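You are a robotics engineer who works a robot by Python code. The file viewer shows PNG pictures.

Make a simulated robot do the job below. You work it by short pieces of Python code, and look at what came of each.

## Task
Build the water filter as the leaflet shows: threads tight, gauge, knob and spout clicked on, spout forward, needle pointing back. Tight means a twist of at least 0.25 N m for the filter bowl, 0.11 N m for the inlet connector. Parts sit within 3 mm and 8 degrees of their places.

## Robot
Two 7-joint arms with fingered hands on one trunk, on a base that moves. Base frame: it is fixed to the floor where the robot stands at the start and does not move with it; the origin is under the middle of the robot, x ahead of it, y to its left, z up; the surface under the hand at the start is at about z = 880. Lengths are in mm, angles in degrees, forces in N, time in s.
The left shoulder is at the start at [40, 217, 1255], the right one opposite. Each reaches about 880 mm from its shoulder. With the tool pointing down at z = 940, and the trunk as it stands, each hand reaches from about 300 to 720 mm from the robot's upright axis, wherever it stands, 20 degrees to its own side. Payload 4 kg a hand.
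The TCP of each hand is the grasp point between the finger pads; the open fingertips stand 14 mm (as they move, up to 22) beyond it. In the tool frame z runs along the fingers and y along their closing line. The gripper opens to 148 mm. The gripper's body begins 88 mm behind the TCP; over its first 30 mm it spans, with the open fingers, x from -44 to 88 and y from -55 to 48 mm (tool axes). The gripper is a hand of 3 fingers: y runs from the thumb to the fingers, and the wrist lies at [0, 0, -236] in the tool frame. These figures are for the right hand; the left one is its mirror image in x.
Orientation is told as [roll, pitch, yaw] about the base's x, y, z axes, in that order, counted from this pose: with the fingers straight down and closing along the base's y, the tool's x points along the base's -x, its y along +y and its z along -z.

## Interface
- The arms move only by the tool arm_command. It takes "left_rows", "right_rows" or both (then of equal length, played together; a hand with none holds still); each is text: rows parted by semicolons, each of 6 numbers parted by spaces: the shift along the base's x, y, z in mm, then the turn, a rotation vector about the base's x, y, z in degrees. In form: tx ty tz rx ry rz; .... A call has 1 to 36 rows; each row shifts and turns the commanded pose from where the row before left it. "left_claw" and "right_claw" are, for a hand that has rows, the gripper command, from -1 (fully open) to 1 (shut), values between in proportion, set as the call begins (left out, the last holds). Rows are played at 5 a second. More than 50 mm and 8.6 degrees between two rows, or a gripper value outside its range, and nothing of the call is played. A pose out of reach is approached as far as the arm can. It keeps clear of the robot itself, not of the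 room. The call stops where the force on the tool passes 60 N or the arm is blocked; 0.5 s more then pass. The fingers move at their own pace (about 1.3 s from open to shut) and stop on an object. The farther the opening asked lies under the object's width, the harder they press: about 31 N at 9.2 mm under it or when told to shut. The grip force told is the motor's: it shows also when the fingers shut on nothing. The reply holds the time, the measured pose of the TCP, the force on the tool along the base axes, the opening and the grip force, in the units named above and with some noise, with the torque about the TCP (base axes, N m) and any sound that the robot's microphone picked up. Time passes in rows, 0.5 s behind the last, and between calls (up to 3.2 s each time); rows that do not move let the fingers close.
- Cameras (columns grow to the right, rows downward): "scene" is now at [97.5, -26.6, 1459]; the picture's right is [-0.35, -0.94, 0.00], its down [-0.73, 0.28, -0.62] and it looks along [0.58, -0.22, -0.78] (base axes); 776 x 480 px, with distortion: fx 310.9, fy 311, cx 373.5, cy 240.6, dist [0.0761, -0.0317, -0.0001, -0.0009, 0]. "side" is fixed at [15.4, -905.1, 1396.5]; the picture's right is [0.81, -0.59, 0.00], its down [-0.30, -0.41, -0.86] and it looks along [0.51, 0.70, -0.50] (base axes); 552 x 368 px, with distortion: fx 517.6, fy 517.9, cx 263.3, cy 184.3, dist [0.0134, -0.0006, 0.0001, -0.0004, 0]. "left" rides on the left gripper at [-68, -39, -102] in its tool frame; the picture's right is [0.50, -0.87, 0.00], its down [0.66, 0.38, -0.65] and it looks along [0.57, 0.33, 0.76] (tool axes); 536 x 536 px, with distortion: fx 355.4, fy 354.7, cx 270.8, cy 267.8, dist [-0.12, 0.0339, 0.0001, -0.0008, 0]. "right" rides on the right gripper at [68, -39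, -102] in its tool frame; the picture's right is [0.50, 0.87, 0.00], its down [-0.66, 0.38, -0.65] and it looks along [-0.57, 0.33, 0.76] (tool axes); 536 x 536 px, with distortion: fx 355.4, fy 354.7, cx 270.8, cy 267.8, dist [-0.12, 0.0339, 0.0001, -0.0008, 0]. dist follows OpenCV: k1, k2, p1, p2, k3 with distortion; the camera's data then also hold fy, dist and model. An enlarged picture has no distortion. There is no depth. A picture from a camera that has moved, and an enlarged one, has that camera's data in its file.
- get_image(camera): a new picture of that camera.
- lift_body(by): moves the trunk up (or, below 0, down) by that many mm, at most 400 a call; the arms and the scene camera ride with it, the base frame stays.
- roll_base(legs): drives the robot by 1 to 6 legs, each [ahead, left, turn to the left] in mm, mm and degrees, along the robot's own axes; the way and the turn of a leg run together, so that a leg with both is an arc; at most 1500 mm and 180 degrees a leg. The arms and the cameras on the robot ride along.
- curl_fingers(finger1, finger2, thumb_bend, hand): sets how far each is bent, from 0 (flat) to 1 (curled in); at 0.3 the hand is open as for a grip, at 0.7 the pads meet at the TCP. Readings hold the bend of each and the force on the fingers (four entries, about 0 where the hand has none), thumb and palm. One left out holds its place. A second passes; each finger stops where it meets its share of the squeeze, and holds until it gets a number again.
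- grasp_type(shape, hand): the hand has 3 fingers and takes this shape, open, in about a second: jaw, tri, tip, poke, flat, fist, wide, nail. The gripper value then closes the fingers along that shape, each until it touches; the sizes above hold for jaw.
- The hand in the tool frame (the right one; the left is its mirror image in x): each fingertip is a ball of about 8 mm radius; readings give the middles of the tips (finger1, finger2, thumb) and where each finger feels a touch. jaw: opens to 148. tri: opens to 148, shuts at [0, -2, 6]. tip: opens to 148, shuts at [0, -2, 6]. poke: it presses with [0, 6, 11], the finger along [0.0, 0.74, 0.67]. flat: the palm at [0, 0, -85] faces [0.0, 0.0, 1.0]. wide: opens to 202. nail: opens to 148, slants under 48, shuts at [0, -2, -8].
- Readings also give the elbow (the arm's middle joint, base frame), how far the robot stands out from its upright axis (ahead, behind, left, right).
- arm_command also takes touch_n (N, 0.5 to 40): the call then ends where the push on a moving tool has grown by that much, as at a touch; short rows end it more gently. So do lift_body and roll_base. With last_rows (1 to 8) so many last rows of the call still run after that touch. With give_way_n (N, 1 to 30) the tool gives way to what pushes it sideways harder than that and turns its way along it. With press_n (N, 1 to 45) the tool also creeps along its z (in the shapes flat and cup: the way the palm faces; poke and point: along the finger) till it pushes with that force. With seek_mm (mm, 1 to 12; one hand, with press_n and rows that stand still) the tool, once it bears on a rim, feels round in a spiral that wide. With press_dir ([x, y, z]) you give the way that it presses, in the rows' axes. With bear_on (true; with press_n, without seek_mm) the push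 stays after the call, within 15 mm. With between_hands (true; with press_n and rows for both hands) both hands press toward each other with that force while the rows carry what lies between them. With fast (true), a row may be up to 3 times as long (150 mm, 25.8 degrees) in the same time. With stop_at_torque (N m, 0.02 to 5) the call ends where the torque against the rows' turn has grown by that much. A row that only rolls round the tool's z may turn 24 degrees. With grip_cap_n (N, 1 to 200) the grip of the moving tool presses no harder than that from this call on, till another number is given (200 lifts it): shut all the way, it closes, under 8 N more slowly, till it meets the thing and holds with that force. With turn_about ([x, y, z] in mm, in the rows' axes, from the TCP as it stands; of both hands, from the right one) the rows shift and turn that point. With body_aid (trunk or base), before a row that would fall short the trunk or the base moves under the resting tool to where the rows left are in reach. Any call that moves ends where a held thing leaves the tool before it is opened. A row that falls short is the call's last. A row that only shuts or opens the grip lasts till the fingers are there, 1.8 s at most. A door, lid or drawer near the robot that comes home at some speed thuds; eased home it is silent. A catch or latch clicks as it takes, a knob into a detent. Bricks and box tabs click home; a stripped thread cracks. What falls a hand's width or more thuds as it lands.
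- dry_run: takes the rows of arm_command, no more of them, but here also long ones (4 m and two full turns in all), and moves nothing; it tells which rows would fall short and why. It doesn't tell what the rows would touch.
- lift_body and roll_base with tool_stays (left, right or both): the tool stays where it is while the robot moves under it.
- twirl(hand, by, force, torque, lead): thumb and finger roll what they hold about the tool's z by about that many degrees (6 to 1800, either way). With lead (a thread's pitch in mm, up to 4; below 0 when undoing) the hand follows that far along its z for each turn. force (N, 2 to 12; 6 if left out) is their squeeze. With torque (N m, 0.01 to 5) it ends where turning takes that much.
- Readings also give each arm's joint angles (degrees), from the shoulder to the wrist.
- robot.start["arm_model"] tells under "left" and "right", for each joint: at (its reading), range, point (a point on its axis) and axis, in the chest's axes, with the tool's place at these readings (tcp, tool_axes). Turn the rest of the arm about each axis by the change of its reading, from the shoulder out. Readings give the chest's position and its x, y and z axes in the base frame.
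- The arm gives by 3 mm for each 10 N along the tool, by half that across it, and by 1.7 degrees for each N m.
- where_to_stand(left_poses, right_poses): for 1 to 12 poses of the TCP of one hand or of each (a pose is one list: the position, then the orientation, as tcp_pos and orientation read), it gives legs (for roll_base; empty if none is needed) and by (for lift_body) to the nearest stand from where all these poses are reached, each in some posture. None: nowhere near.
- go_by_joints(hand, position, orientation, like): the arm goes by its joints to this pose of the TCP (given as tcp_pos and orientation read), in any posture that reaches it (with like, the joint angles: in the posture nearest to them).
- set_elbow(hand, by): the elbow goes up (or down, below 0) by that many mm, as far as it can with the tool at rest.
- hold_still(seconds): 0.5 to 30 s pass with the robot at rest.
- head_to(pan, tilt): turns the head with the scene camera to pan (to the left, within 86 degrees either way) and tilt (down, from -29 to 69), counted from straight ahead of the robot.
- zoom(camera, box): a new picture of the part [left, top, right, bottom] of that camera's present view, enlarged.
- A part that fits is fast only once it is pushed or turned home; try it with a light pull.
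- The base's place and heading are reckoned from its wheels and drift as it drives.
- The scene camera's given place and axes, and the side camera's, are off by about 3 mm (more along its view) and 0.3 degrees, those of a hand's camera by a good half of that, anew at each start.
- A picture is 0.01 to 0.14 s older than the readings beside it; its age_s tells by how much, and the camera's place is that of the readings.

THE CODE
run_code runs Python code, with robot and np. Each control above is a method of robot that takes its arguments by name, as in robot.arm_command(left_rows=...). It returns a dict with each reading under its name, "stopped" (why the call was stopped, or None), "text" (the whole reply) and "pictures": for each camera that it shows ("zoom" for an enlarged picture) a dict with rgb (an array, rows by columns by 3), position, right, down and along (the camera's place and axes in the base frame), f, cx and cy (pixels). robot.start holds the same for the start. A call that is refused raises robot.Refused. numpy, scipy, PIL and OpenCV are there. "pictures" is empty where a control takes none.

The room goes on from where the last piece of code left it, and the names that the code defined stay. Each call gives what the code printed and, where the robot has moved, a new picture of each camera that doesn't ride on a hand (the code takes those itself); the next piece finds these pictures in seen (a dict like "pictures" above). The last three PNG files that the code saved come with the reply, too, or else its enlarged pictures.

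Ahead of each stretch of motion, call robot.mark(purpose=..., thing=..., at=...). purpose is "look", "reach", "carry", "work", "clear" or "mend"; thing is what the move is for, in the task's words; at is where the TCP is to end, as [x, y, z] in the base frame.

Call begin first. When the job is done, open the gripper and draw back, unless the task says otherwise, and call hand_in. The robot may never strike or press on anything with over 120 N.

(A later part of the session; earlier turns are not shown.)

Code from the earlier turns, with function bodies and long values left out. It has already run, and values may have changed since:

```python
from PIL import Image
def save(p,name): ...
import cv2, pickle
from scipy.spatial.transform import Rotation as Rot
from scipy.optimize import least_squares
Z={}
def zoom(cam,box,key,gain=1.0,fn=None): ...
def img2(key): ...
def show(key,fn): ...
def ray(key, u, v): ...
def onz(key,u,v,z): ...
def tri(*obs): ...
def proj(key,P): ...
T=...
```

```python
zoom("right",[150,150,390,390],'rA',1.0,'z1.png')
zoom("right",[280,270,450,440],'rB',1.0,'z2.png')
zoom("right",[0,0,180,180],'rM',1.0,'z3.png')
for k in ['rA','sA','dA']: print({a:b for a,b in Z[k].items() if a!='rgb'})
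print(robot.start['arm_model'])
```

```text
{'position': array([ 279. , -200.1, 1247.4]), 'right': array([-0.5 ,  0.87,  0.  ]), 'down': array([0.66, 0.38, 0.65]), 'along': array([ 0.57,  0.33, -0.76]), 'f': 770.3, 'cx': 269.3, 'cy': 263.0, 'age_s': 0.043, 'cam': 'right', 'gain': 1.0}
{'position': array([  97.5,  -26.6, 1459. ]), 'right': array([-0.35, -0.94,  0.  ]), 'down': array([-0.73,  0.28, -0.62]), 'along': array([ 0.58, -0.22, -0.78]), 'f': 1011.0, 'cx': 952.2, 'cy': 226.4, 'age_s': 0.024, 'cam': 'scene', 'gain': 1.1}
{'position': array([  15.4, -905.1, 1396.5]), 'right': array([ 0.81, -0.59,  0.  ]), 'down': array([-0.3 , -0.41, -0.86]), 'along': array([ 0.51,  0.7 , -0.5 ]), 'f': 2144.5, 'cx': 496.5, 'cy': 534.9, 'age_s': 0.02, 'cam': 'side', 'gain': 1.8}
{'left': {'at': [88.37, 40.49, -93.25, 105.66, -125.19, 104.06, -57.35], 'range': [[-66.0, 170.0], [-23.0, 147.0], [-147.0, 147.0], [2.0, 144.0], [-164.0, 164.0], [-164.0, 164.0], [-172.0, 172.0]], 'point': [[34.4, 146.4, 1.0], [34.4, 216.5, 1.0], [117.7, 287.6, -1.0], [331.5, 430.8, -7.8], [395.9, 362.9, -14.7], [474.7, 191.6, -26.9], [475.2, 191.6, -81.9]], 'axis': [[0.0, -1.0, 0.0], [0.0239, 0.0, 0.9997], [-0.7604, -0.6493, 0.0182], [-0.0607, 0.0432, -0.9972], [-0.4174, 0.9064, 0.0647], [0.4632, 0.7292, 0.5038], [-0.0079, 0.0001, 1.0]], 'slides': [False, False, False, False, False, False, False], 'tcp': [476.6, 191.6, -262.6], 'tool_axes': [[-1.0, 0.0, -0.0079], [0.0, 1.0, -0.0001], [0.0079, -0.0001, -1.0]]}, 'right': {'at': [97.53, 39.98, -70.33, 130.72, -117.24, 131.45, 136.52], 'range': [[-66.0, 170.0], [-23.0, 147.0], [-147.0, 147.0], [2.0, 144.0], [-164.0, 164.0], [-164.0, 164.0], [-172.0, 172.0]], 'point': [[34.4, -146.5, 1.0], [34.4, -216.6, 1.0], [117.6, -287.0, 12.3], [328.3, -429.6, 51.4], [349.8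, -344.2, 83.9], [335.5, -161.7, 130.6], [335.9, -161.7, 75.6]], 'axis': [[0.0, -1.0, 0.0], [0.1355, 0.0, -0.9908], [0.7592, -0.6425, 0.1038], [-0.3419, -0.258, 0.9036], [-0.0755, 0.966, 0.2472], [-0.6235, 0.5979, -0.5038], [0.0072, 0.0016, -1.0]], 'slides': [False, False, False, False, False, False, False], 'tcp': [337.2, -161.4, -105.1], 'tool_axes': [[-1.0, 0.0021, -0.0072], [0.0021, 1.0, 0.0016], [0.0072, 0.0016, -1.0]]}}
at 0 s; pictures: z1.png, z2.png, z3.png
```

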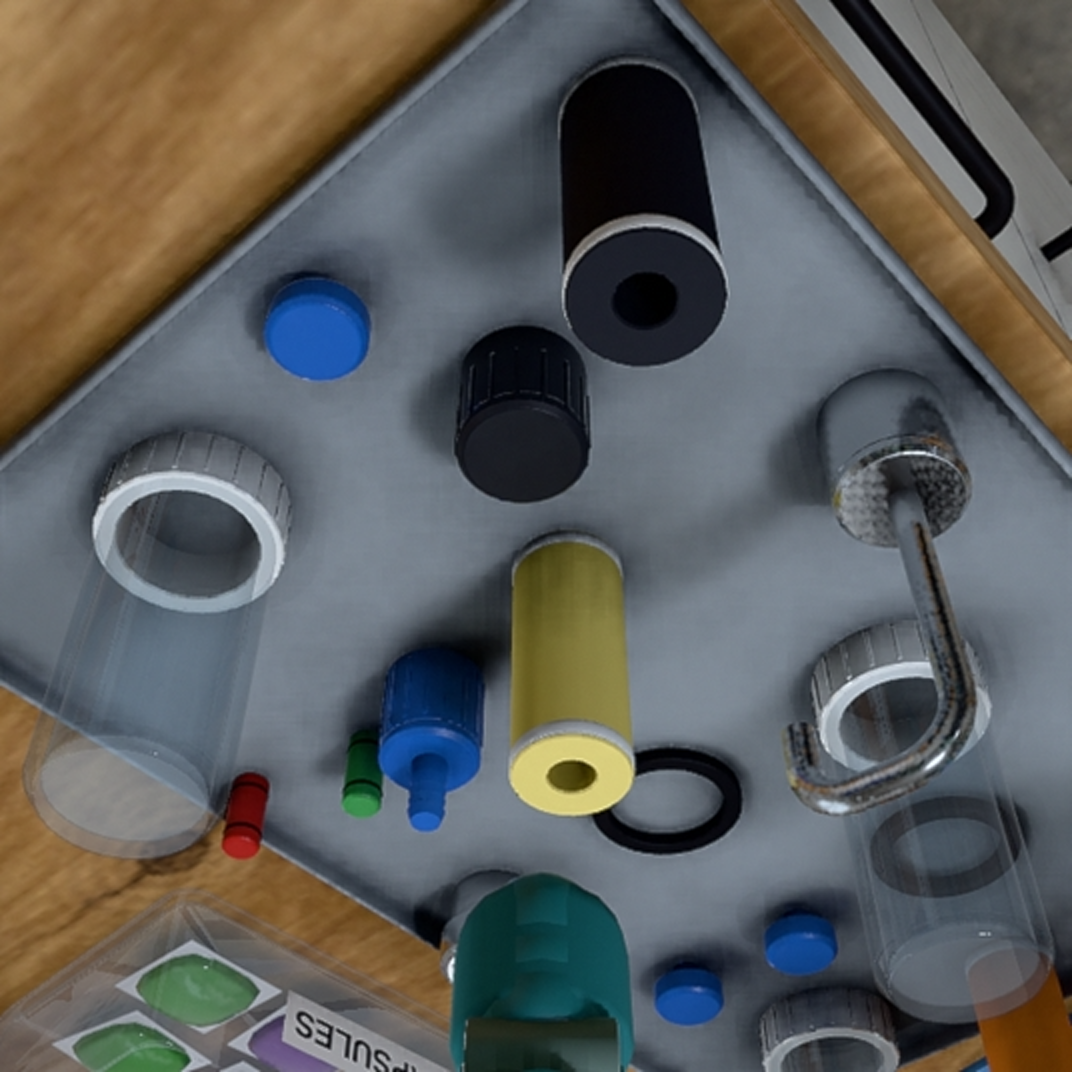

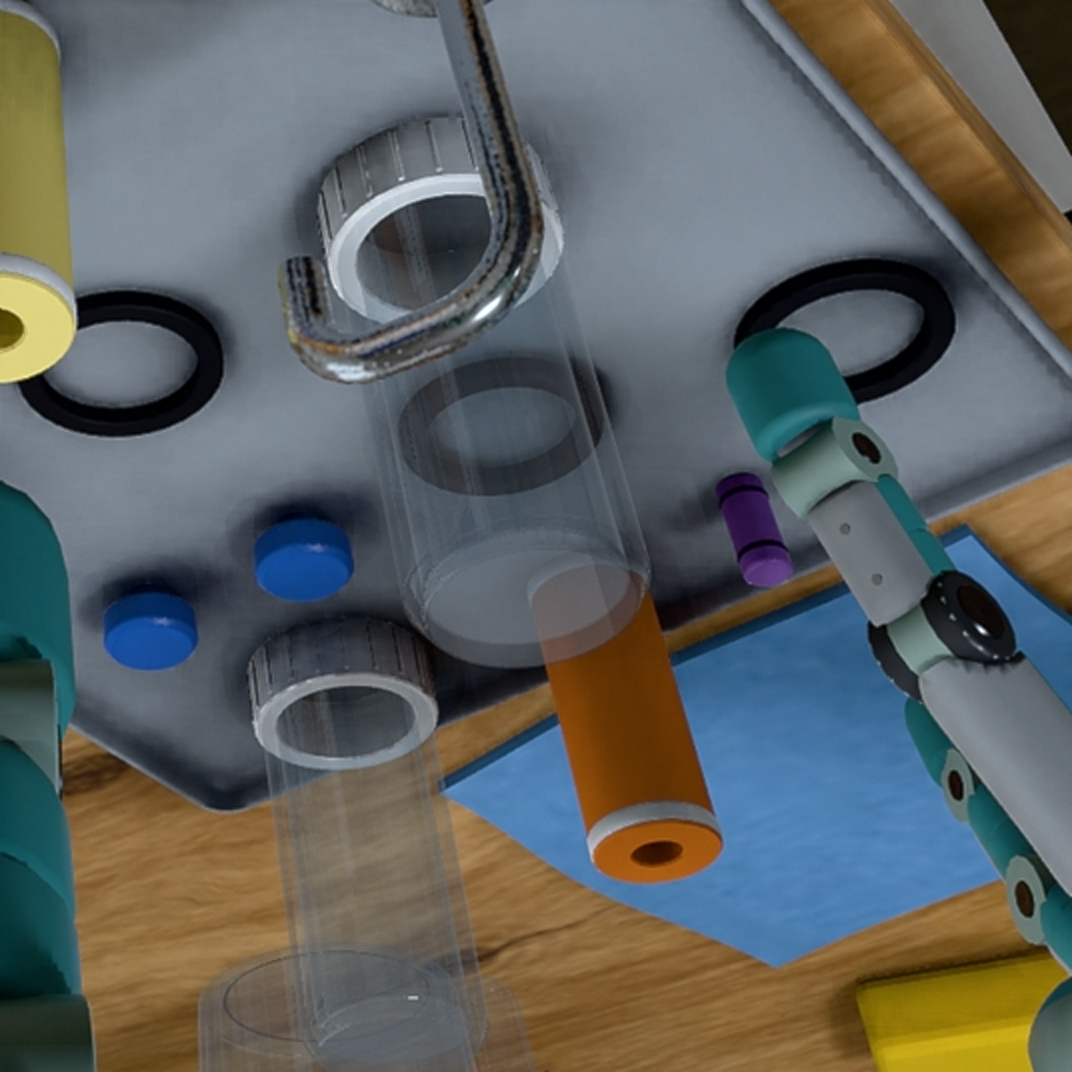

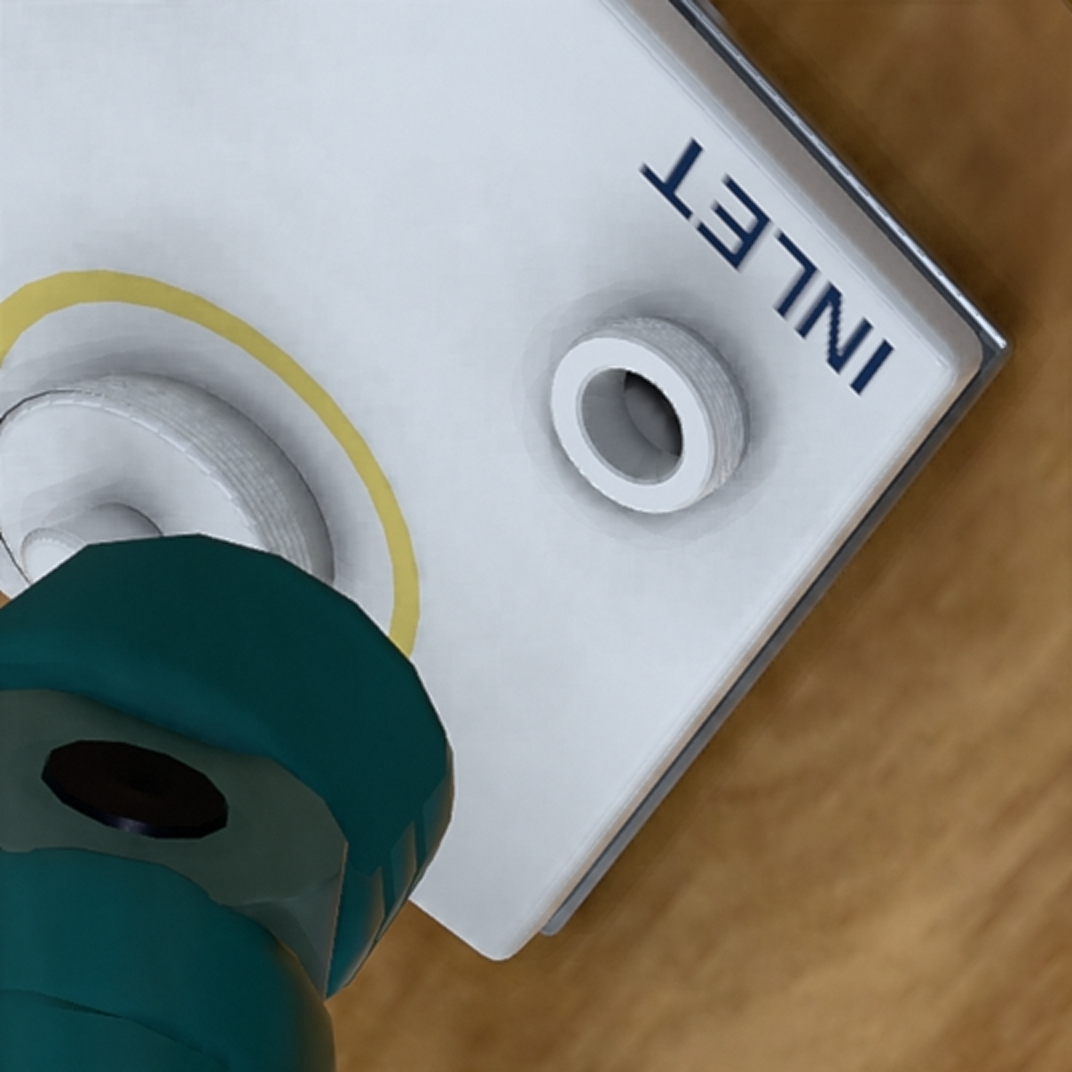

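```python
T['cY'].append(('rA',571,774)); T['cK'].append(('rA',645,299)); T['red'].append(('rA',240,846)); T['green'].append(('rA',361,804))
T['conn'].append(('rA',426,819)); T['knob'].append(('rA',521,454)); T['cap1'].append(('rA',316,339)); T['cap2'].append(('rB',150,640)); T['cap3'].append(('rB',303,570))
T['bowl1'].append(('rA',189,543)); T['bowl3'].append(('rB',346,722)); T['inlet'].append(('rM',632,425))
T['cO']=[('dA',520,157),('rB',656,852)]
T['purple']=[('sA',573,598),('rB',768,570)]
for k in ['ring1','ring2','bowl2']: T.pop(k)
def corr(p,e):
    # e: 3 shift in camera axes, 3 rot (deg) in camera axes
    R=np.stack([p['right'],p['down'],p['along']],1)
    U,_,Vt=np.linalg.svd(R);R=U@Vt
    return p['position']+R@e[:3], R@Rot.from_rotvec(np.radians(e[3:])).as_matrix()
def projc(p,e,P):
    o,R=corr(p,e);q=(np.atleast_2d(P)-o)@R
    return np.stack([(q[:,0]/q[:,2]*p['f']+p['cx']+0.5)*2-0.5,(q[:,1]/q[:,2]*p['f']+p['cy']+0.5)*2-0.5],-1)
names=list(T);cams=['scene','side','right']
X0=np.array([tri(*T[k])[0] for k in names])
def res(x):
    E=dict(zip(cams,x[:18].reshape(3,6)));X=x[18:].reshape(-1,3);r=[]
    for k,P in zip(names,X):
        for key,u,v in T[k]:
            r+=list((projc(Z[key],E[Z[key]['cam']],P)[0]-[u,v])/1.2)
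    for c,s in zip(cams,[1,1,0.6]):
        r+=list(E[c]/(s*np.array([2,2,3,.2,.2,.2])))
    i=names.index
    # level
    r+=[(X[i('pinY')][2]-X[i('pinO')][2])/.3,(X[i('inlet')][2]-X[i('spoutP')][2])/.3,(X[i('cY')][2]-X[i('cK')][2])/.3,(X[i('cY')][2]-X[i('cO')][2])/.3,(X[i('cap1')][2]-X[i('cap2')][2])/.3]
    return np.array(r)
s=least_squares(res,np.r_[np.zeros(18),X0.ravel()])
print(s.cost, s.x[:18].reshape(3,6))
E=dict(zip(cams,s.x[:18].reshape(3,6)))
P0=dict(zip(names,s.x[18:].reshape(-1,3)))
for k in names: print(k,P0[k])
for i in range(3):
    r=robot.zoom(camera='right',box=[0,0,100,100]);p=r['pictures']['zoom'];print(p['position'],np.round(p['along']*1e4),r.get('right_tcp_pos'),r.get('right_orientation'))
print(r.keys())
zoom("scene",[0,0,776,480],'sAll',1.0,'z1.png')
zoom("side",[0,0,552,368],'dAll',1.8,'z2.png')
zoom("left",[0,0,536,536],'lAll',1.0,'z3.png')
```

```text
12.195012236325256 [[ 3.06 -0.52 -1.3   0.08  0.1   0.06]
 [-1.65 -0.42 -1.77 -0.01 -0.11  0.05]
 [ 0.24  0.58  2.76  0.01  0.03 -0.04]]
pinY [ 448.73 -353.41  948.5 ]
pinK [ 418.92 -443.34  948.75]
pinO [ 389.   -533.24  948.58]
inlet [ 394.08 -290.27  930.66]
gaugeP [ 365.78 -375.99  930.18]
tap [ 335.87 -465.72  930.61]
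spoutP [ 307.23 -551.42  930.67]
ringY [ 448.32 -354.26  912.57]
ringK [ 418.7  -443.96  913.2 ]
ringO [ 388.89 -534.05  913.02]
cY [561.23 -27.11 968.98]
cK [421.68 -91.7  968.96]
gauge [722.18  35.41 918.88]
red [706.07 -73.36 914.21]
green [664.89 -46.64 914.11]
conn [626.41 -40.06 944.22]
knob [503.12 -75.93 920.9 ]
cap1 [ 509.23 -135.36  902.51]
cap2 [726.7  126.9  902.52]
cap3 [675.68 145.27 902.18]
bowl1 [ 592.4  -138.23  904.24]
bowl3 [730.04 200.23 905.41]
purple [598.59 242.93 914.62]
cO [658.1  238.43 969.04]
[ 279.  -200.1 1247.4] [ 5659.  3259. -7574.] None None
[ 279.  -200.1 1247.4] [ 5659.  3259. -7574.] None None
[ 279.  -200.1 1247.4] [ 5659.  3259. -7574.] None None
dict_keys(['stopped', 'text', '4.42 times; it has an f, cx and cy of its own', 'pictures'])
at 0 s; pictures: z1.png, z2.png, z3.png
```

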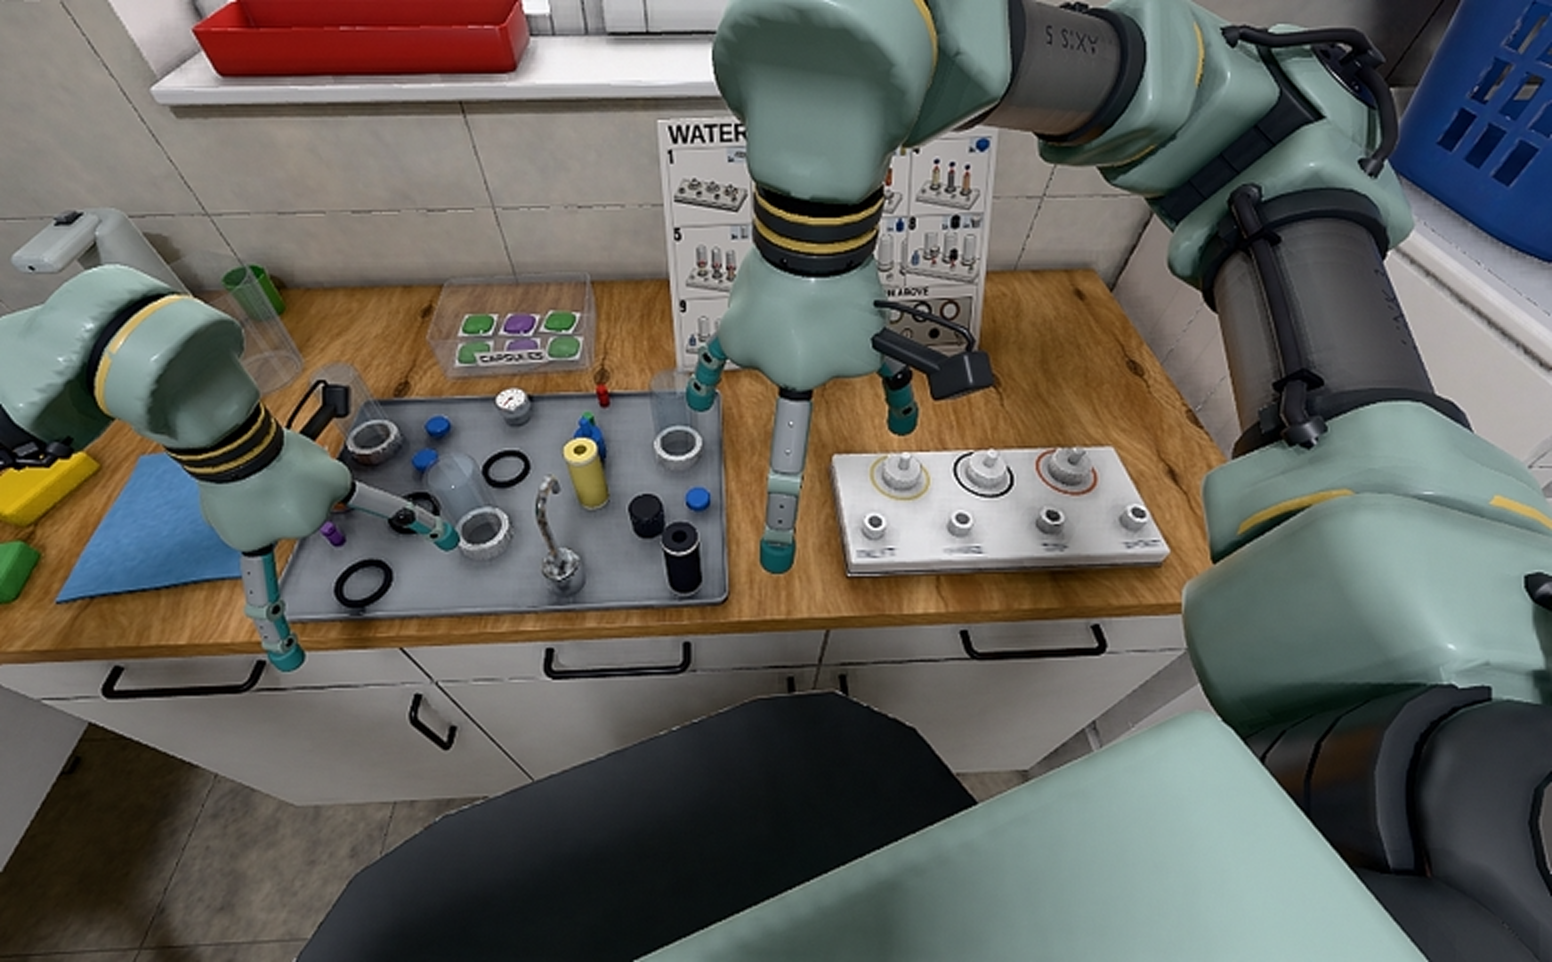

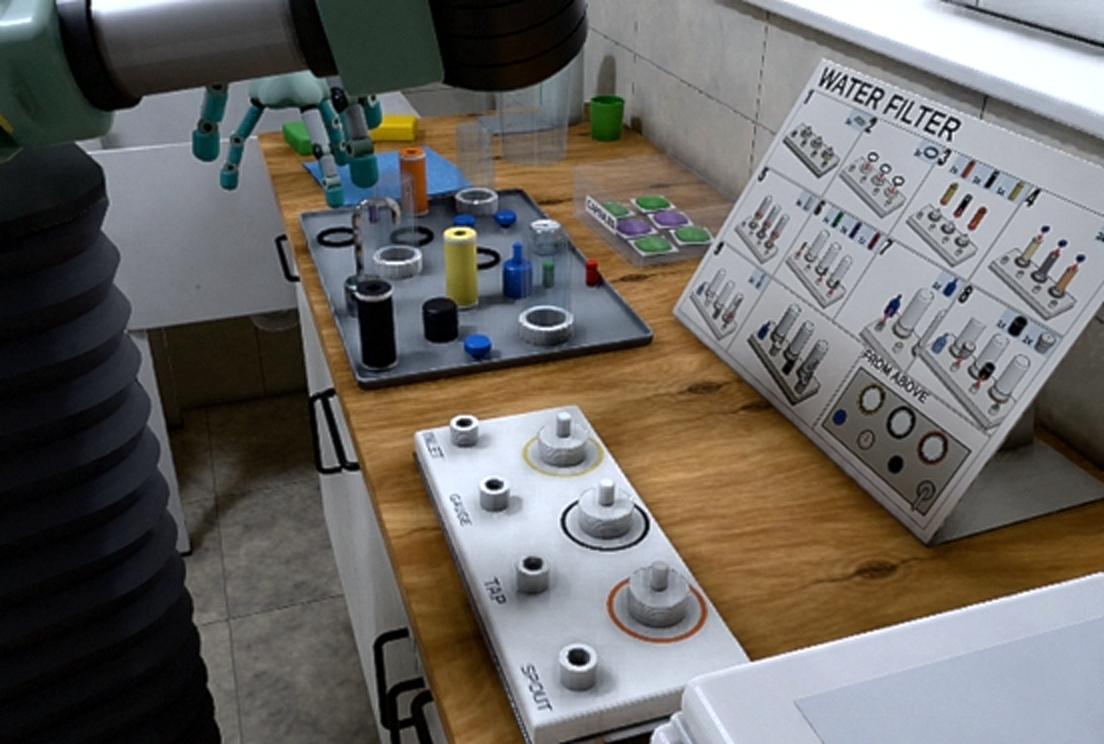

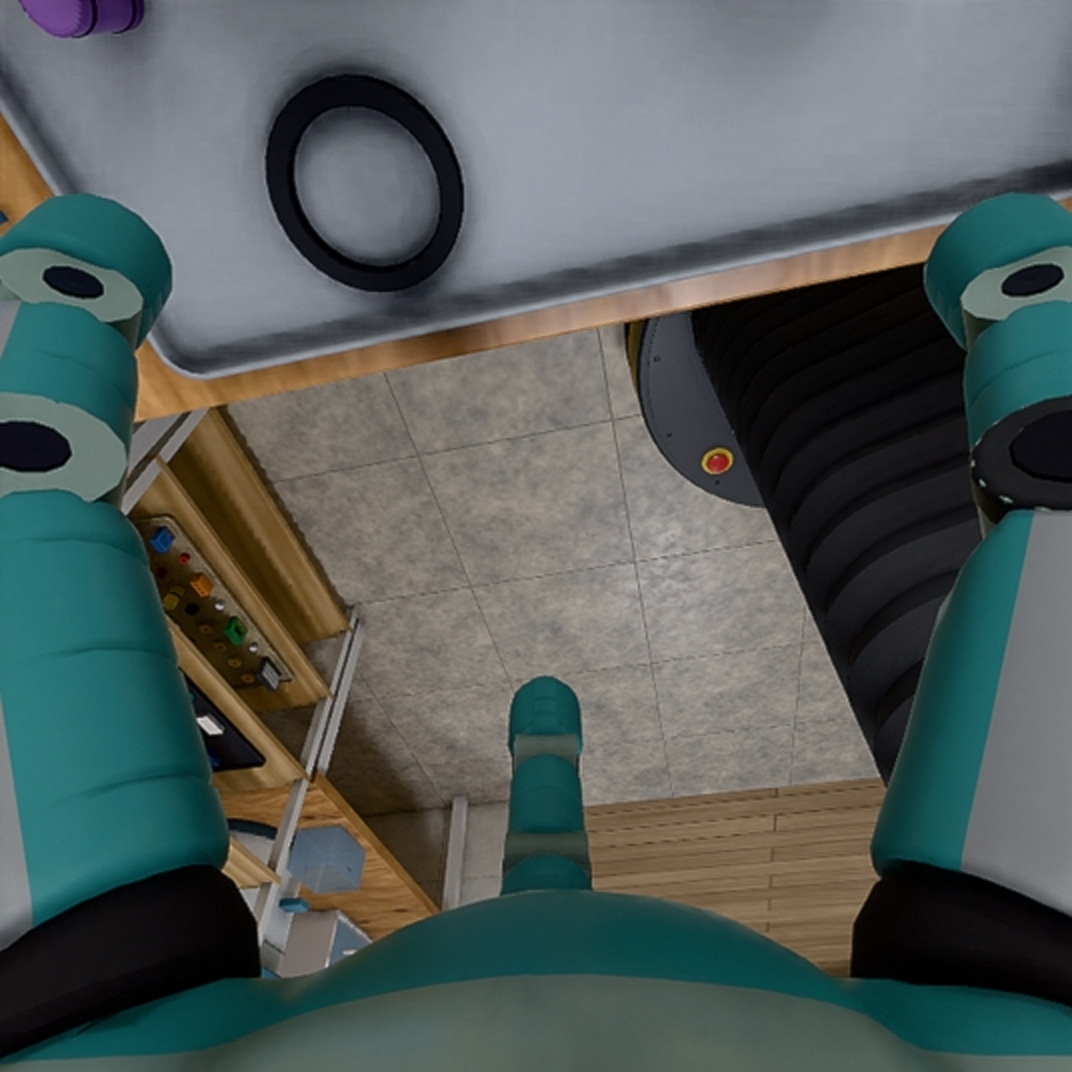

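```python
E['left']=np.zeros(6)
def ray(key,u,v):
    p=Z[key]; o,R=corr(p,E[p['cam']]); u=(u+0.5)/2-0.5; v=(v+0.5)/2-0.5
    d=R@np.array([(u-p['cx'])/p['f'],(v-p['cy'])/p['f'],1]); return o,d/np.linalg.norm(d)
def proj(key,P): return projc(Z[key],E[Z[key]['cam']],P)
def circ(c,r,z,n=72):
    a=np.linspace(0,2*np.pi,n+1); return np.stack([c[0]+r*np.cos(a),c[1]+r*np.sin(a),np.full(n+1,z)],1)
def overlay(key,items,fn,crop=None,sc=1):
    im=img2(key).copy()
    if sc!=1: im=cv2.resize(im,None,fx=sc,fy=sc,interpolation=cv2.INTER_CUBIC)
    for it in items:
        pts=(proj(key,it)+0.5)*sc-0.5
        for q in pts:
            if abs(q).max()<1e4: cv2.circle(im,(int(round(q[0]*16)),int(round(q[1]*16))),14,(255,0,255),-1,cv2.LINE_AA,4)
    if crop: im=im[crop[1]*sc:crop[3]*sc,crop[0]*sc:crop[2]*sc]
    Image.fromarray(im).save(fn)
def latd(key,c,u,v):
    # horizontal distance of the ray from the vertical axis through c, and the height there
    o,d=ray(key,u,v); h=d[:2]/np.linalg.norm(d[:2]); w=np.array(c[:2])-o[:2]
    t=w@h/np.linalg.norm(d[:2]); return round(float(h[0]*w[1]-h[1]*w[0]),2), round(float(o[2]+t*d[2]),2)
def zfront(key,c,r,u,v):
    o,d=ray(key,u,v); a=d[:2]@d[:2]; w=o[:2]-np.array(c[:2]); b=w@d[:2]; cc=w@w-r*r
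    t=(-b-np.sqrt(b*b-a*cc))/a; return round(float(o[2]+t*d[2]),2)
print('cY',latd('dB',P0['cY'],383,145),latd('dB',P0['cY'],492,145),zfront('dB',P0['cY'],16,445,392),'hole',latd('dB',P0['cY'],416,135),latd('dB',P0['cY'],458,135))
print('cK',zfront('dB',P0['cK'],16,168,597))
print('bowl',latd('dB',P0['bowl1'],632,425),latd('dB',P0['bowl1'],813,425),latd('dB',P0['bowl1'],641,200),latd('dB',P0['bowl1'],809,200),latd('dB',P0['bowl1'],655,417),latd('dB',P0['bowl1'],790,417),zfront('dB',P0['bowl1'],26,722,513),latd('dB',P0['bowl1'],645,140))
print('bowltop',tri(('sB',955,137),('rA',118,790)))
print('cap',latd('dB',P0['cap1'],448,505),latd('dB',P0['cap1'],541,505),zfront('dB',P0['cap1'],12.5,494,545))
print('knob',latd('dB',P0['knob'],310,385),latd('dB',P0['knob'],431,385),zfront('dB',P0['knob'],16,372,500))
print('red',latd('dB',P0['red'],856,260),latd('dB',P0['red'],895,260),zfront('dB',P0['red'],6,873,316))
print('conn',latd('dB',P0['conn'],579,270),latd('dB',P0['conn'],679,270),zfront('dB',P0['conn'],15,630,355),latd('dB',P0['conn'],628,240))
print('gauge',latd('sB',P0['gauge'],393,200),latd('sB',P0['gauge'],503,190))
print('boss',latd('dM',P0['pinO'],651,425),latd('dM',P0['pinO'],781,425),'pin',latd('dM',P0['pinO'],699,400),latd('dM',P0['pinO'],737,400),'col',latd('dM',P0['pinO'],609,466),latd('dM',P0['pinO'],817,466))
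print('port',latd('dM',P0['spoutP'],508,575),latd('dM',P0['spoutP'],589,575),latd('dM',P0['spoutP'],524,569),latd('dM',P0['spoutP'],573,569))
print('ring',tri(('sA',689,772),('lAll',365,181),('dA',214,503)))
for z in [884,887,890]:
    print(z,[onz('lAll',u,v,z) for u,v in [(266,165),(463,200),(294,170),(440,195)]])
print('edge',onz('sAll',100,648,882),onz('sAll',1180,603,882),onz('lAll',160,415,882),onz('lAll',900,255,882))
print('handle',tri(('sAll',550,672),('dAll',322,470)))
```

```text
cY (-17.27, 966.23) (17.56, 965.16) 885.18 hole (-6.62, 969.23) (6.78, 968.83)
cK 885.45
bowl (-27.9, 901.81) (28.49, 902.31) (-24.78, 977.77) (25.71, 978.15) (-20.72, 904.49) (21.29, 904.85) 884.62 (-23.5, 997.13)
bowltop (array([ 598.23, -139.08,  994.01]), [0.35, 0.35])
cap (-13.85, 899.26) (14.06, 898.39) 891.94
knob (-18.35, 917.77) (18.88, 915.98) 884.96
red (-6.21, 903.1) (7.06, 903.49) 885.02
conn (-16.22, 909.0) (17.32, 908.8) 884.45 (0.28, 919.76)
gauge (-19.62, 920.71) (19.86, 908.99)
boss (-20.12, 927.27) (20.42, 933.14) pin (-5.63, 939.08) (6.14, 940.75) col (-32.75, 909.18) (32.85, 919.0)
port (-11.61, 927.81) (11.95, 929.39) (-6.99, 930.34) (7.24, 931.28)
ring (array([537.43, 219.29, 888.08]), [0.28, 3.84, 3.6])
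884 [array([557.48, 239.82, 884.  ]), array([522.34, 196.89, 884.  ]), array([552.62, 233.89, 884.  ]), array([526.76, 201.9 , 884.  ])]
887 [array([557.41, 238.56, 887.  ]), array([522.78, 196.25, 887.  ]), array([552.62, 232.71, 887.  ]), array([527.13, 201.2 , 887.  ])]
890 [array([557.33, 237.29, 890.  ]), array([523.22, 195.62, 890.  ]), array([552.61, 231.53, 890.  ]), array([527.51, 200.49, 890.  ])]
edge [554.03 461.04 882.  ] [ 221.45 -556.78  882.  ] [518.48 334.53 882.  ] [441.52  88.87 882.  ]
handle (array([448.86,  89.99, 663.03]), [29.77, 29.77])
at 0 s; pictures: none, as the robot has not moved
```

```python
AM=robot.start['arm_model']
def fk(q,side='right',full=False):
    m=AM[side];R=np.eye(3);t=np.zeros(3);pts=[]
    for i in range(7):
        a=np.array(m['axis'][i]);a=a/np.linalg.norm(a);p=np.array(m['point'][i])
        pts.append(R@p+t)
        Ri=Rot.from_rotvec(a*np.radians(q[i]-m['at'][i])).as_matrix()
        t=R@(p-Ri@p)+t;R=R@Ri
    P=R@np.array(m['tcp'])+t;Rt=R@np.array(m['tool_axes']).T
    return (P,Rt,pts) if full else (P,Rt)
R0=np.diag([-1.,1,-1])
def Rtool(o): return Rot.from_euler('xyz',o,degrees=True).as_matrix()@R0
def ik(P,yaw,chest,q0,elbz=None,side='right',heading=0):
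    Rh=Rot.from_euler('z',heading,degrees=True).as_matrix()
    Pc=Rh.T@(np.array(P)-chest);Rt=Rh.T@Rtool([0,0,yaw])
    def f(q):
        p,R,pts=fk(q,side,True)
        r=list(p-Pc)+list(Rot.from_matrix(R@Rt.T).as_rotvec()*300)+list((q-q0)*0.002)
        if elbz is not None: r.append((pts[3][2]-elbz)*0.05)
        return r
    s=least_squares(f,q0);p,R,pts=fk(s.x,side,True)
    return s.x,np.linalg.norm(p-Pc),Rh@pts[3]+chest
q0=np.array(AM['right']['at'])
ch=np.array([6+131,220,1254.])
for n,P in [('ring1',[537,219,897]),('ring2',[611,167,897]),('ring3',[635,70,897]),('bowl3',[730,200,995]),('bowl3up',[730,200,1130]),('cO',[658,238,955]),('cK',[422,-92,955]),('red',[706,-73,905]),('spout',[470,35,915]),('pinY',[449,-353,925]),('pinO',[389,-533,925]),('pinOup',[389,-533,1160]),('spoutP',[307,-551,940]),('inlet',[394,-290,940])]:
    q,e,el=ik(P,0,ch,q0,20);print(n,np.round(q),round(e,1),np.round(el))
print(robot.where_to_stand(right_poses=[[730,200,995,0,0,0],[658,238,955,0,0,0],[422,-92,955,0,0,0],[389,-533,1160,0,0,0],[307,-551,940,0,0,0],[537,219,897,0,0,0],[730,200,1130,0,0,0]])['text'])
```

```text
ring1 [  95.    8. -121.  106. -112.   70.  168.] 0.0 [ 536.  -22. 1274.]
ring2 [  95.   14. -122.   95. -106.   69.  149.] 0.0 [ 532.  -61. 1274.]
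ring3 [  96.   26. -123.   95. -106.   69.  137.] 0.0 [ 510. -136. 1274.]
bowl3 [  94.    5. -105.   58. -107.   96.  113.] 0.0 [ 537.    2. 1274.]
bowl3up [  91.    2.  -65.   54. -162.  144.   82.] 0.0 [ 537.   20. 1274.]
cO [  94.    5. -111.   77. -105.   85.  135.] 0.0 [ 537.    0. 1274.]
cK [ 104.   71. -124.  143. -130.   88.  136.] 0.0 [ 311. -335. 1274.]
red [  97.   34. -128.   74.  -93.   70.  104.] 0.0 [ 486. -183. 1274.]
spout [  97.   41. -124.  134. -129.   77.  164.] 0.0 [ 465. -216. 1274.]
pinY [   9.   95.  -33.  101. -111.   78.   77.] 0.0 [ 194. -362. 1274.]
pinO [ -6.  96. -29.  61. -87.  75.  33.] 0.0 [ 200. -361. 1274.]
pinOup [ 106.   89.  -73.   57. -184.  164.  -21.] 0.0 [ 205. -361. 1274.]
spoutP [ 64. 102. -93.  65. -95.  80.  27.] 0.0 [ 128. -360. 1274.]
inlet [  62.  100.  -83.  121. -121.   83.   89.] 0.0 [ 142. -361. 1274.]
legs: None
by: None
at 0 s; pictures: scene, side
```

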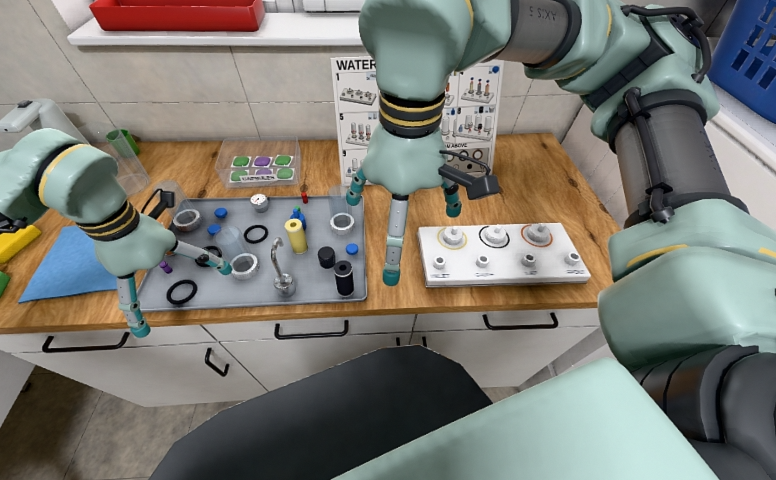

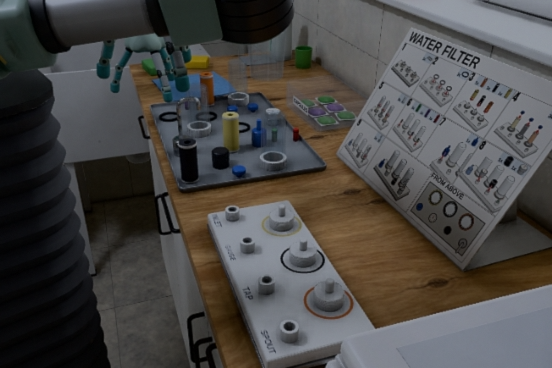

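```python
def wts(L):
    print(L,robot.where_to_stand(right_poses=L)['text'].replace('\n',' | '))
wts([[730,200,995,0,0,30],[307,-551,940,0,0,0]])
wts([[730,200,995,0,0,30],[389,-533,1160,0,0,0]])
wts([[730,200,995,0,0,30],[389,-533,925,0,0,0]])
wts([[730,200,995,0,0,30]])
wts([[537,219,897,0,0,60],[307,-551,940,0,0,0]])
wts([[658,238,955,0,0,60],[389,-533,1030,0,0,0]])
wts([[389,-533,1160,0,0,0]])
wts([[658,238,955,0,0,60],[422,-92,955,0,0,30]])
```

```text
[[730, 200, 995, 0, 0, 30], [307, -551, 940, 0, 0, 0]] legs: [[150.0, 150.0, 0.0], [0.0, 0.0, 15.0]] | by: 0.0
[[730, 200, 995, 0, 0, 30], [389, -533, 1160, 0, 0, 0]] legs: [[75.0, 0.0, 0.0], [0.0, 0.0, 60.0]] | by: 0.0
[[730, 200, 995, 0, 0, 30], [389, -533, 925, 0, 0, 0]] legs: [[150.0, 150.0, 0.0], [0.0, 0.0, 15.0]] | by: 0.0
[[730, 200, 995, 0, 0, 30]] legs: [[225.0, 300.0, 0.0]] | by: 0.0
[[537, 219, 897, 0, 0, 60], [307, -551, 940, 0, 0, 0]] legs: [[150.0, 75.0, 0.0]] | by: 0.0
[[658, 238, 955, 0, 0, 60], [389, -533, 1030, 0, 0, 0]] legs: [[150.0, 150.0, 0.0], [0.0, 0.0, 15.0]] | by: 0.0
[[389, -533, 1160, 0, 0, 0]] legs: [] | by: 0.0
[[658, 238, 955, 0, 0, 60], [422, -92, 955, 0, 0, 30]] legs: [[150.0, 300.0, 0.0]] | by: 0.0
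at 0 s; pictures: scene, side
```

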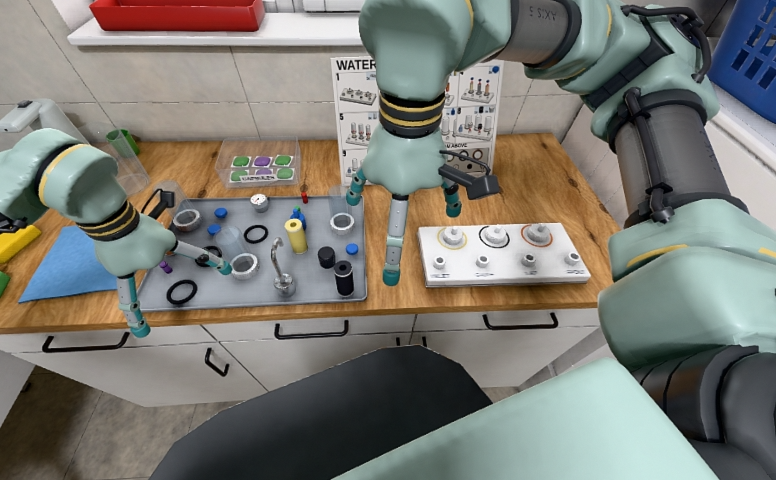

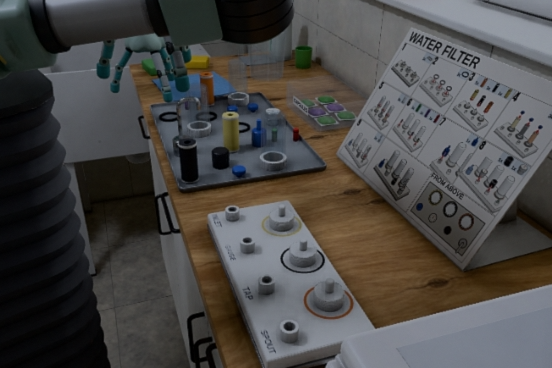

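```python
def dry(stand,dz,poses,start=None,verbose=True):
    x,y,h=stand;Rh=Rot.from_euler('z',h,degrees=True).as_matrix()
    cur=np.array(robot.start['right_tcp_pos']);cy=0;rows=[]
    for n,P,yaw in poses:
        p=Rh.T@(np.array(P,float)-[x,y,dz])+[2.6,-1.6,0];yy=yaw-h
        rows.append(list(p-cur)+[0,0,yy-cy]);cur=p;cy=yy
    r=robot.dry_run(right_rows=';'.join(' '.join('%.1f'%v for v in r) for r in rows))
    print(stand,dz,[n for n,_,_ in poses],'\n  ',r['text'].replace('\n',' | '))
S=(150,210,0)
dry(S,0,[('r1up',[537,219,1060],40),('r1',[537,219,897],40),('r1up',[537,219,1060],40),('Oup',[389,-533,1000],-40),('O',[389,-533,925],-40),('Oup',[389,-533,1060],-40),('cOup',[658,238,1100],40),('cO',[658,238,950],40)])
dry(S,0,[('b3up',[730,200,1060],40),('b3',[730,200,985],40),('b3up',[730,200,1130],40),('Oup',[389,-533,1160],40),('O',[389,-533,1030],40),('Oup',[389,-533,1100],-40),('cKup',[422,-92,1100],0),('cK',[422,-92,950],0),('cKup',[422,-92,1050],0),('sp',[307,-551,1000],-48),('sp',[307,-551,935],-48)])
```

```text
(150, 210, 0) 0 ['r1up', 'r1', 'r1up', 'Oup', 'O', 'Oup', 'cOup', 'cO'] 
   every row is in reach | right fingertips at the last pose, as now bent (base frame): [[429.0, 13.0, 946.0], [538.0, 104.0, 946.0], [562.0, -36.0, 945.0]]
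(150, 210, 0) 0 ['b3up', 'b3', 'b3up', 'Oup', 'O', 'Oup', 'cKup', 'cK', 'cKup', 'sp', 'sp'] 
   right hand would fall short: row 7, 8, 9, 10 (row 7: joint 4 at its end (1 is at the shoulder); short by 19.0 mm and 2.0 degrees; another posture of the arm reaches the last pose; with body_aid the robot looks for a place from which the rows are in reach) | right fingertips at the last pose, as now bent (base frame): [[142.0, -681.0, 931.0], [236.0, -787.0, 931.0], [97.0, -816.0, 930.0]]
at 0 s; pictures: scene, side
```

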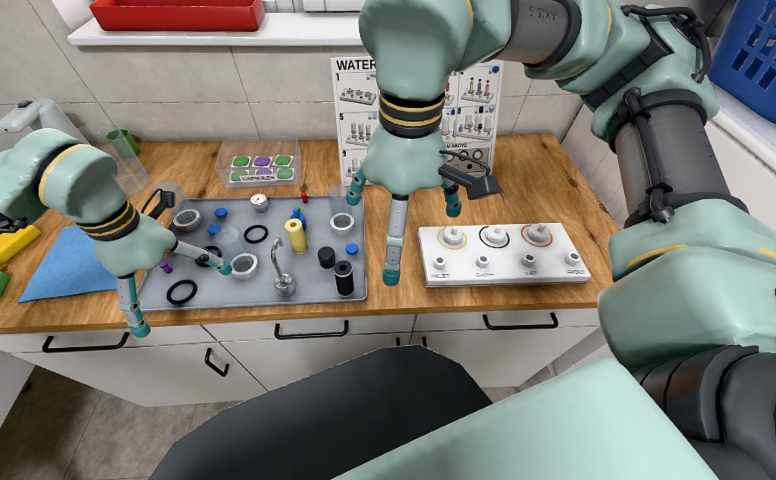

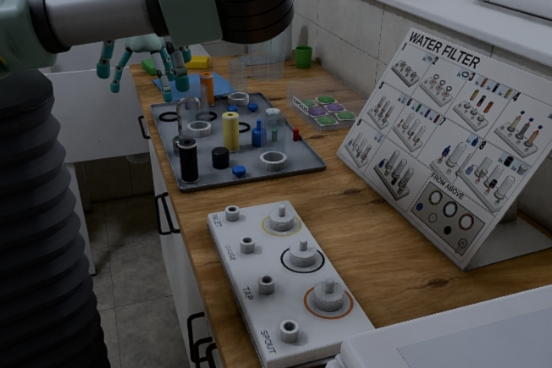

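```python
for S,dz in [((125,220,0),0),((125,220,0),50),((115,220,0),50),((125,235,0),50),((150,260,-10),50)]:
    dry(S,dz,[('b3up',[730,200,1060],40),('b3',[730,200,985],40),('b3up',[730,200,1130],40),('Oup',[389,-533,1160],40),('O',[389,-533,1030],40),('Oup',[389,-533,1100],-40),('cKup',[422,-92,1060],0),('cK',[422,-92,950],0),('cKup',[422,-92,1050],0),('sp',[307,-551,1000],-48),('sp',[307,-551,935],-48),('sp',[307,-551,1060],-48),('cap2up',[727,127,1060],40),('cap2',[727,127,900],40)])
```

```text
(125, 220, 0) 0 ['b3up', 'b3', 'b3up', 'Oup', 'O', 'Oup', 'cKup', 'cK', 'cKup', 'sp', 'sp', 'sp', 'cap2up', 'cap2'] 
   every row is in reach | right fingertips at the last pose, as now bent (base frame): [[523.0, -108.0, 896.0], [632.0, -17.0, 896.0], [656.0, -157.0, 895.0]]
(125, 220, 0) 50 ['b3up', 'b3', 'b3up', 'Oup', 'O', 'Oup', 'cKup', 'cK', 'cKup', 'sp', 'sp', 'sp', 'cap2up', 'cap2'] 
   every row is in reach | right fingertips at the last pose, as now bent (base frame): [[523.0, -108.0, 846.0], [632.0, -17.0, 846.0], [656.0, -157.0, 845.0]]
(115, 220, 0) 50 ['b3up', 'b3', 'b3up', 'Oup', 'O', 'Oup', 'cKup', 'cK', 'cKup', 'sp', 'sp', 'sp', 'cap2up', 'cap2'] 
   every row is in reach | right fingertips at the last pose, as now bent (base frame): [[533.0, -108.0, 846.0], [642.0, -17.0, 846.0], [666.0, -157.0, 845.0]]
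(125, 235, 0) 50 ['b3up', 'b3', 'b3up', 'Oup', 'O', 'Oup', 'cKup', 'cK', 'cKup', 'sp', 'sp', 'sp', 'cap2up', 'cap2'] 
   every row is in reach | right fingertips at the last pose, as now bent (base frame): [[523.0, -123.0, 846.0], [632.0, -32.0, 846.0], [656.0, -172.0, 845.0]]
(150, 260, -10) 50 ['b3up', 'b3', 'b3up', 'Oup', 'O', 'Oup', 'cKup', 'cK', 'cKup', 'sp', 'sp', 'sp', 'cap2up', 'cap2'] 
   every row is in reach | right fingertips at the last pose, as now bent (base frame): [[516.0, -59.0, 846.0], [607.0, 49.0, 846.0], [656.0, -84.0, 845.0]]
at 0 s; pictures: scene, side
```

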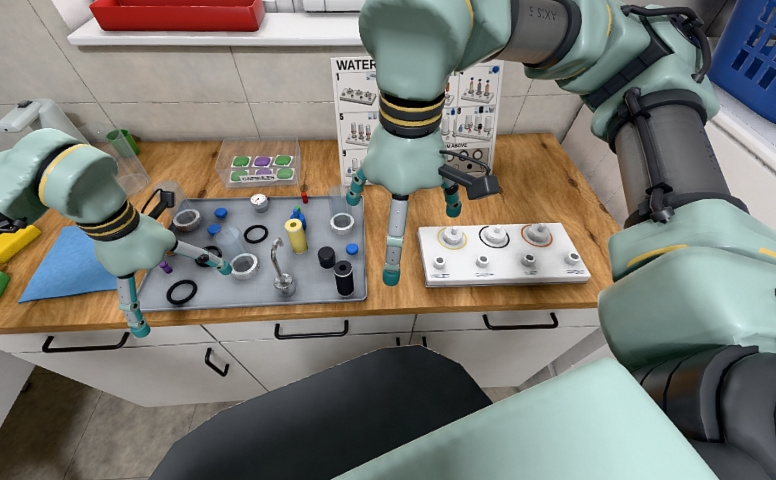

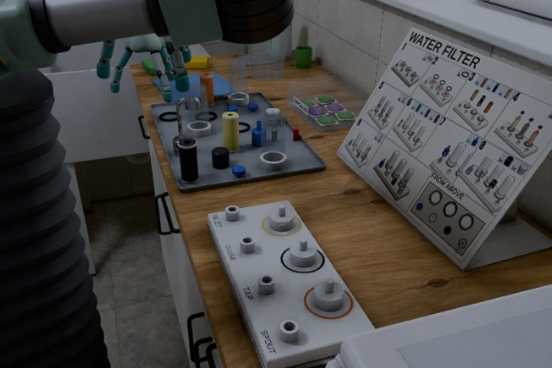

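```python
ST=dict(robot.start)
def upd(r):
    global ST
    if 'right_tcp_pos' in r: ST=r
    return r
def rep(r,full=False):
    upd(r)
    if full: print(r['text']);return
    keys=['clock','right_tcp_pos','right_orientation','right_force','right_torque','right_gripper_width','right_grip_force','right_joint angles']
    print('stop:',r['stopped'],'|',' '.join('%s=%s'%(k.replace('right_',''),r.get(k)) for k in keys))
    known=set(robot.start.keys())
    ex={k:v for k,v in r.items() if k not in known}
    if ex: print('   extra:',ex)
robot.mark(purpose="reach",thing="sealing rings on the tray",at=[465,64,1145])
r=robot.roll_base(legs=[[118,226,0]]);rep(r,True)
robot.mark(purpose="look",thing="tray and manifold",at=[465,64,1145])
r=robot.head_to(pan=-46,tilt=49);rep(r)
```

```text
clock: 2.6
left_tcp_pos: [603.3, 424.1, 986.4]
left_orientation: [0.1, 0.2, 0.3]
left_force: [0.1, 0.5, 0.1]
left_torque: [0.0, 0.01, 0.01]
left_gripper_width: 148.1
left_grip_force: 0.0
left_shape: jaw
left_bend: [0.3, 0.3, 0.3]
left_finger forces: [0.1, 0.0, 0.0, 0.0, 0.0, 0.0]
left_fingertips: [[-71.4, 40.3, 6.4], [70.4, 40.5, 6.5], [0.1, -81.7, 5.9]]
left_joint angles: [88.3, 40.5, -93.3, 105.7, -125.2, 104.0, -57.3]
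left_elbow: [454.4, 660.8, 1246.2]
right_tcp_pos: [467.6, 69.8, 1146.4]
right_orientation: [0.1, 0.1, 0.2]
right_force: [0.6, 0.4, -0.5]
right_torque: [0.01, -0.02, 0.0]
right_gripper_width: 147.7
right_grip_force: 0.1
right_shape: jaw
right_bend: [0.3, 0.3, 0.3]
right_finger forces: [0.1, 0.1, 0.0, 0.1, 0.1, 0.0]
right_fingertips: [[71.5, 40.1, 6.1], [-70.7, 40.9, 6.5], [0.4, -81.6, 5.8]]
right_joint angles: [97.5, 40.0, -70.4, 130.7, -117.2, 131.5, 136.5]
right_elbow: [454.9, -199.3, 1303.2]
trunk travel left (down, up): [-425.0, 81.0]
robot x, y, heading: [119.7, 230.0, 0.6]
stands out: [580.0, 276.0, 496.0, 502.0]
chest position: [125.4, 229.2, 1254.8]
chest axes: [[1.0, 0.0054, -0.0041], [-0.0054, 1.0, 0.0004], [0.0041, -0.0004, 1.0]]
head pan, tilt: [-20.6, 51.3]
stop: None | clock=3.9 tcp_pos=[468.3, 70.5, 1144.1] orientation=[0.1, 0.2, 0.2] force=[1.0, 0.1, 0.0] torque=[-0.01, 0.02, -0.04] gripper_width=147.7 grip_force=0.0 joint angles=[97.5, 40.0, -70.4, 130.6, -117.3, 131.4, 136.4]
at 4 s; pictures: scene, side
```

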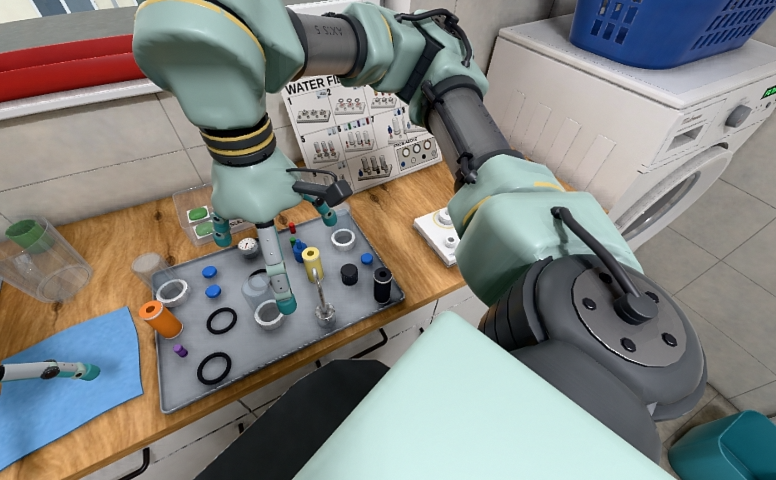

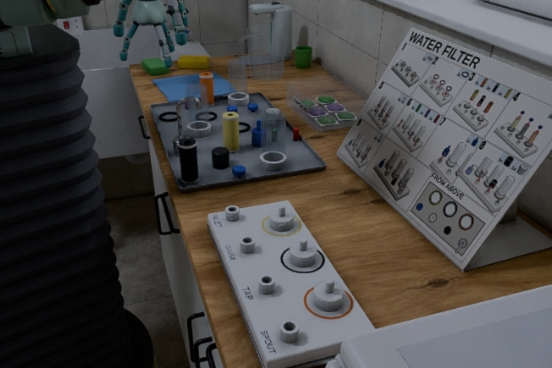

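```python
zoom("scene",[130,245,300,400],'s2A',1.1,'z1.png')
zoom("scene",[240,205,410,340],'s2B',1.1,'z2.png')
zoom("right",[0,0,536,536],'r2',1.0,'z3.png')
for i in range(3):
    r=robot.get_image(camera='right');print(r['text'][:300],r['pictures']['right']['position'])
```

```text
taken [ 400.6   29.  1247.8]
taken [ 400.6   29.  1247.8]
taken [ 400.6   29.  1247.8]
at 4 s; pictures: z1.png, z2.png, z3.png
```

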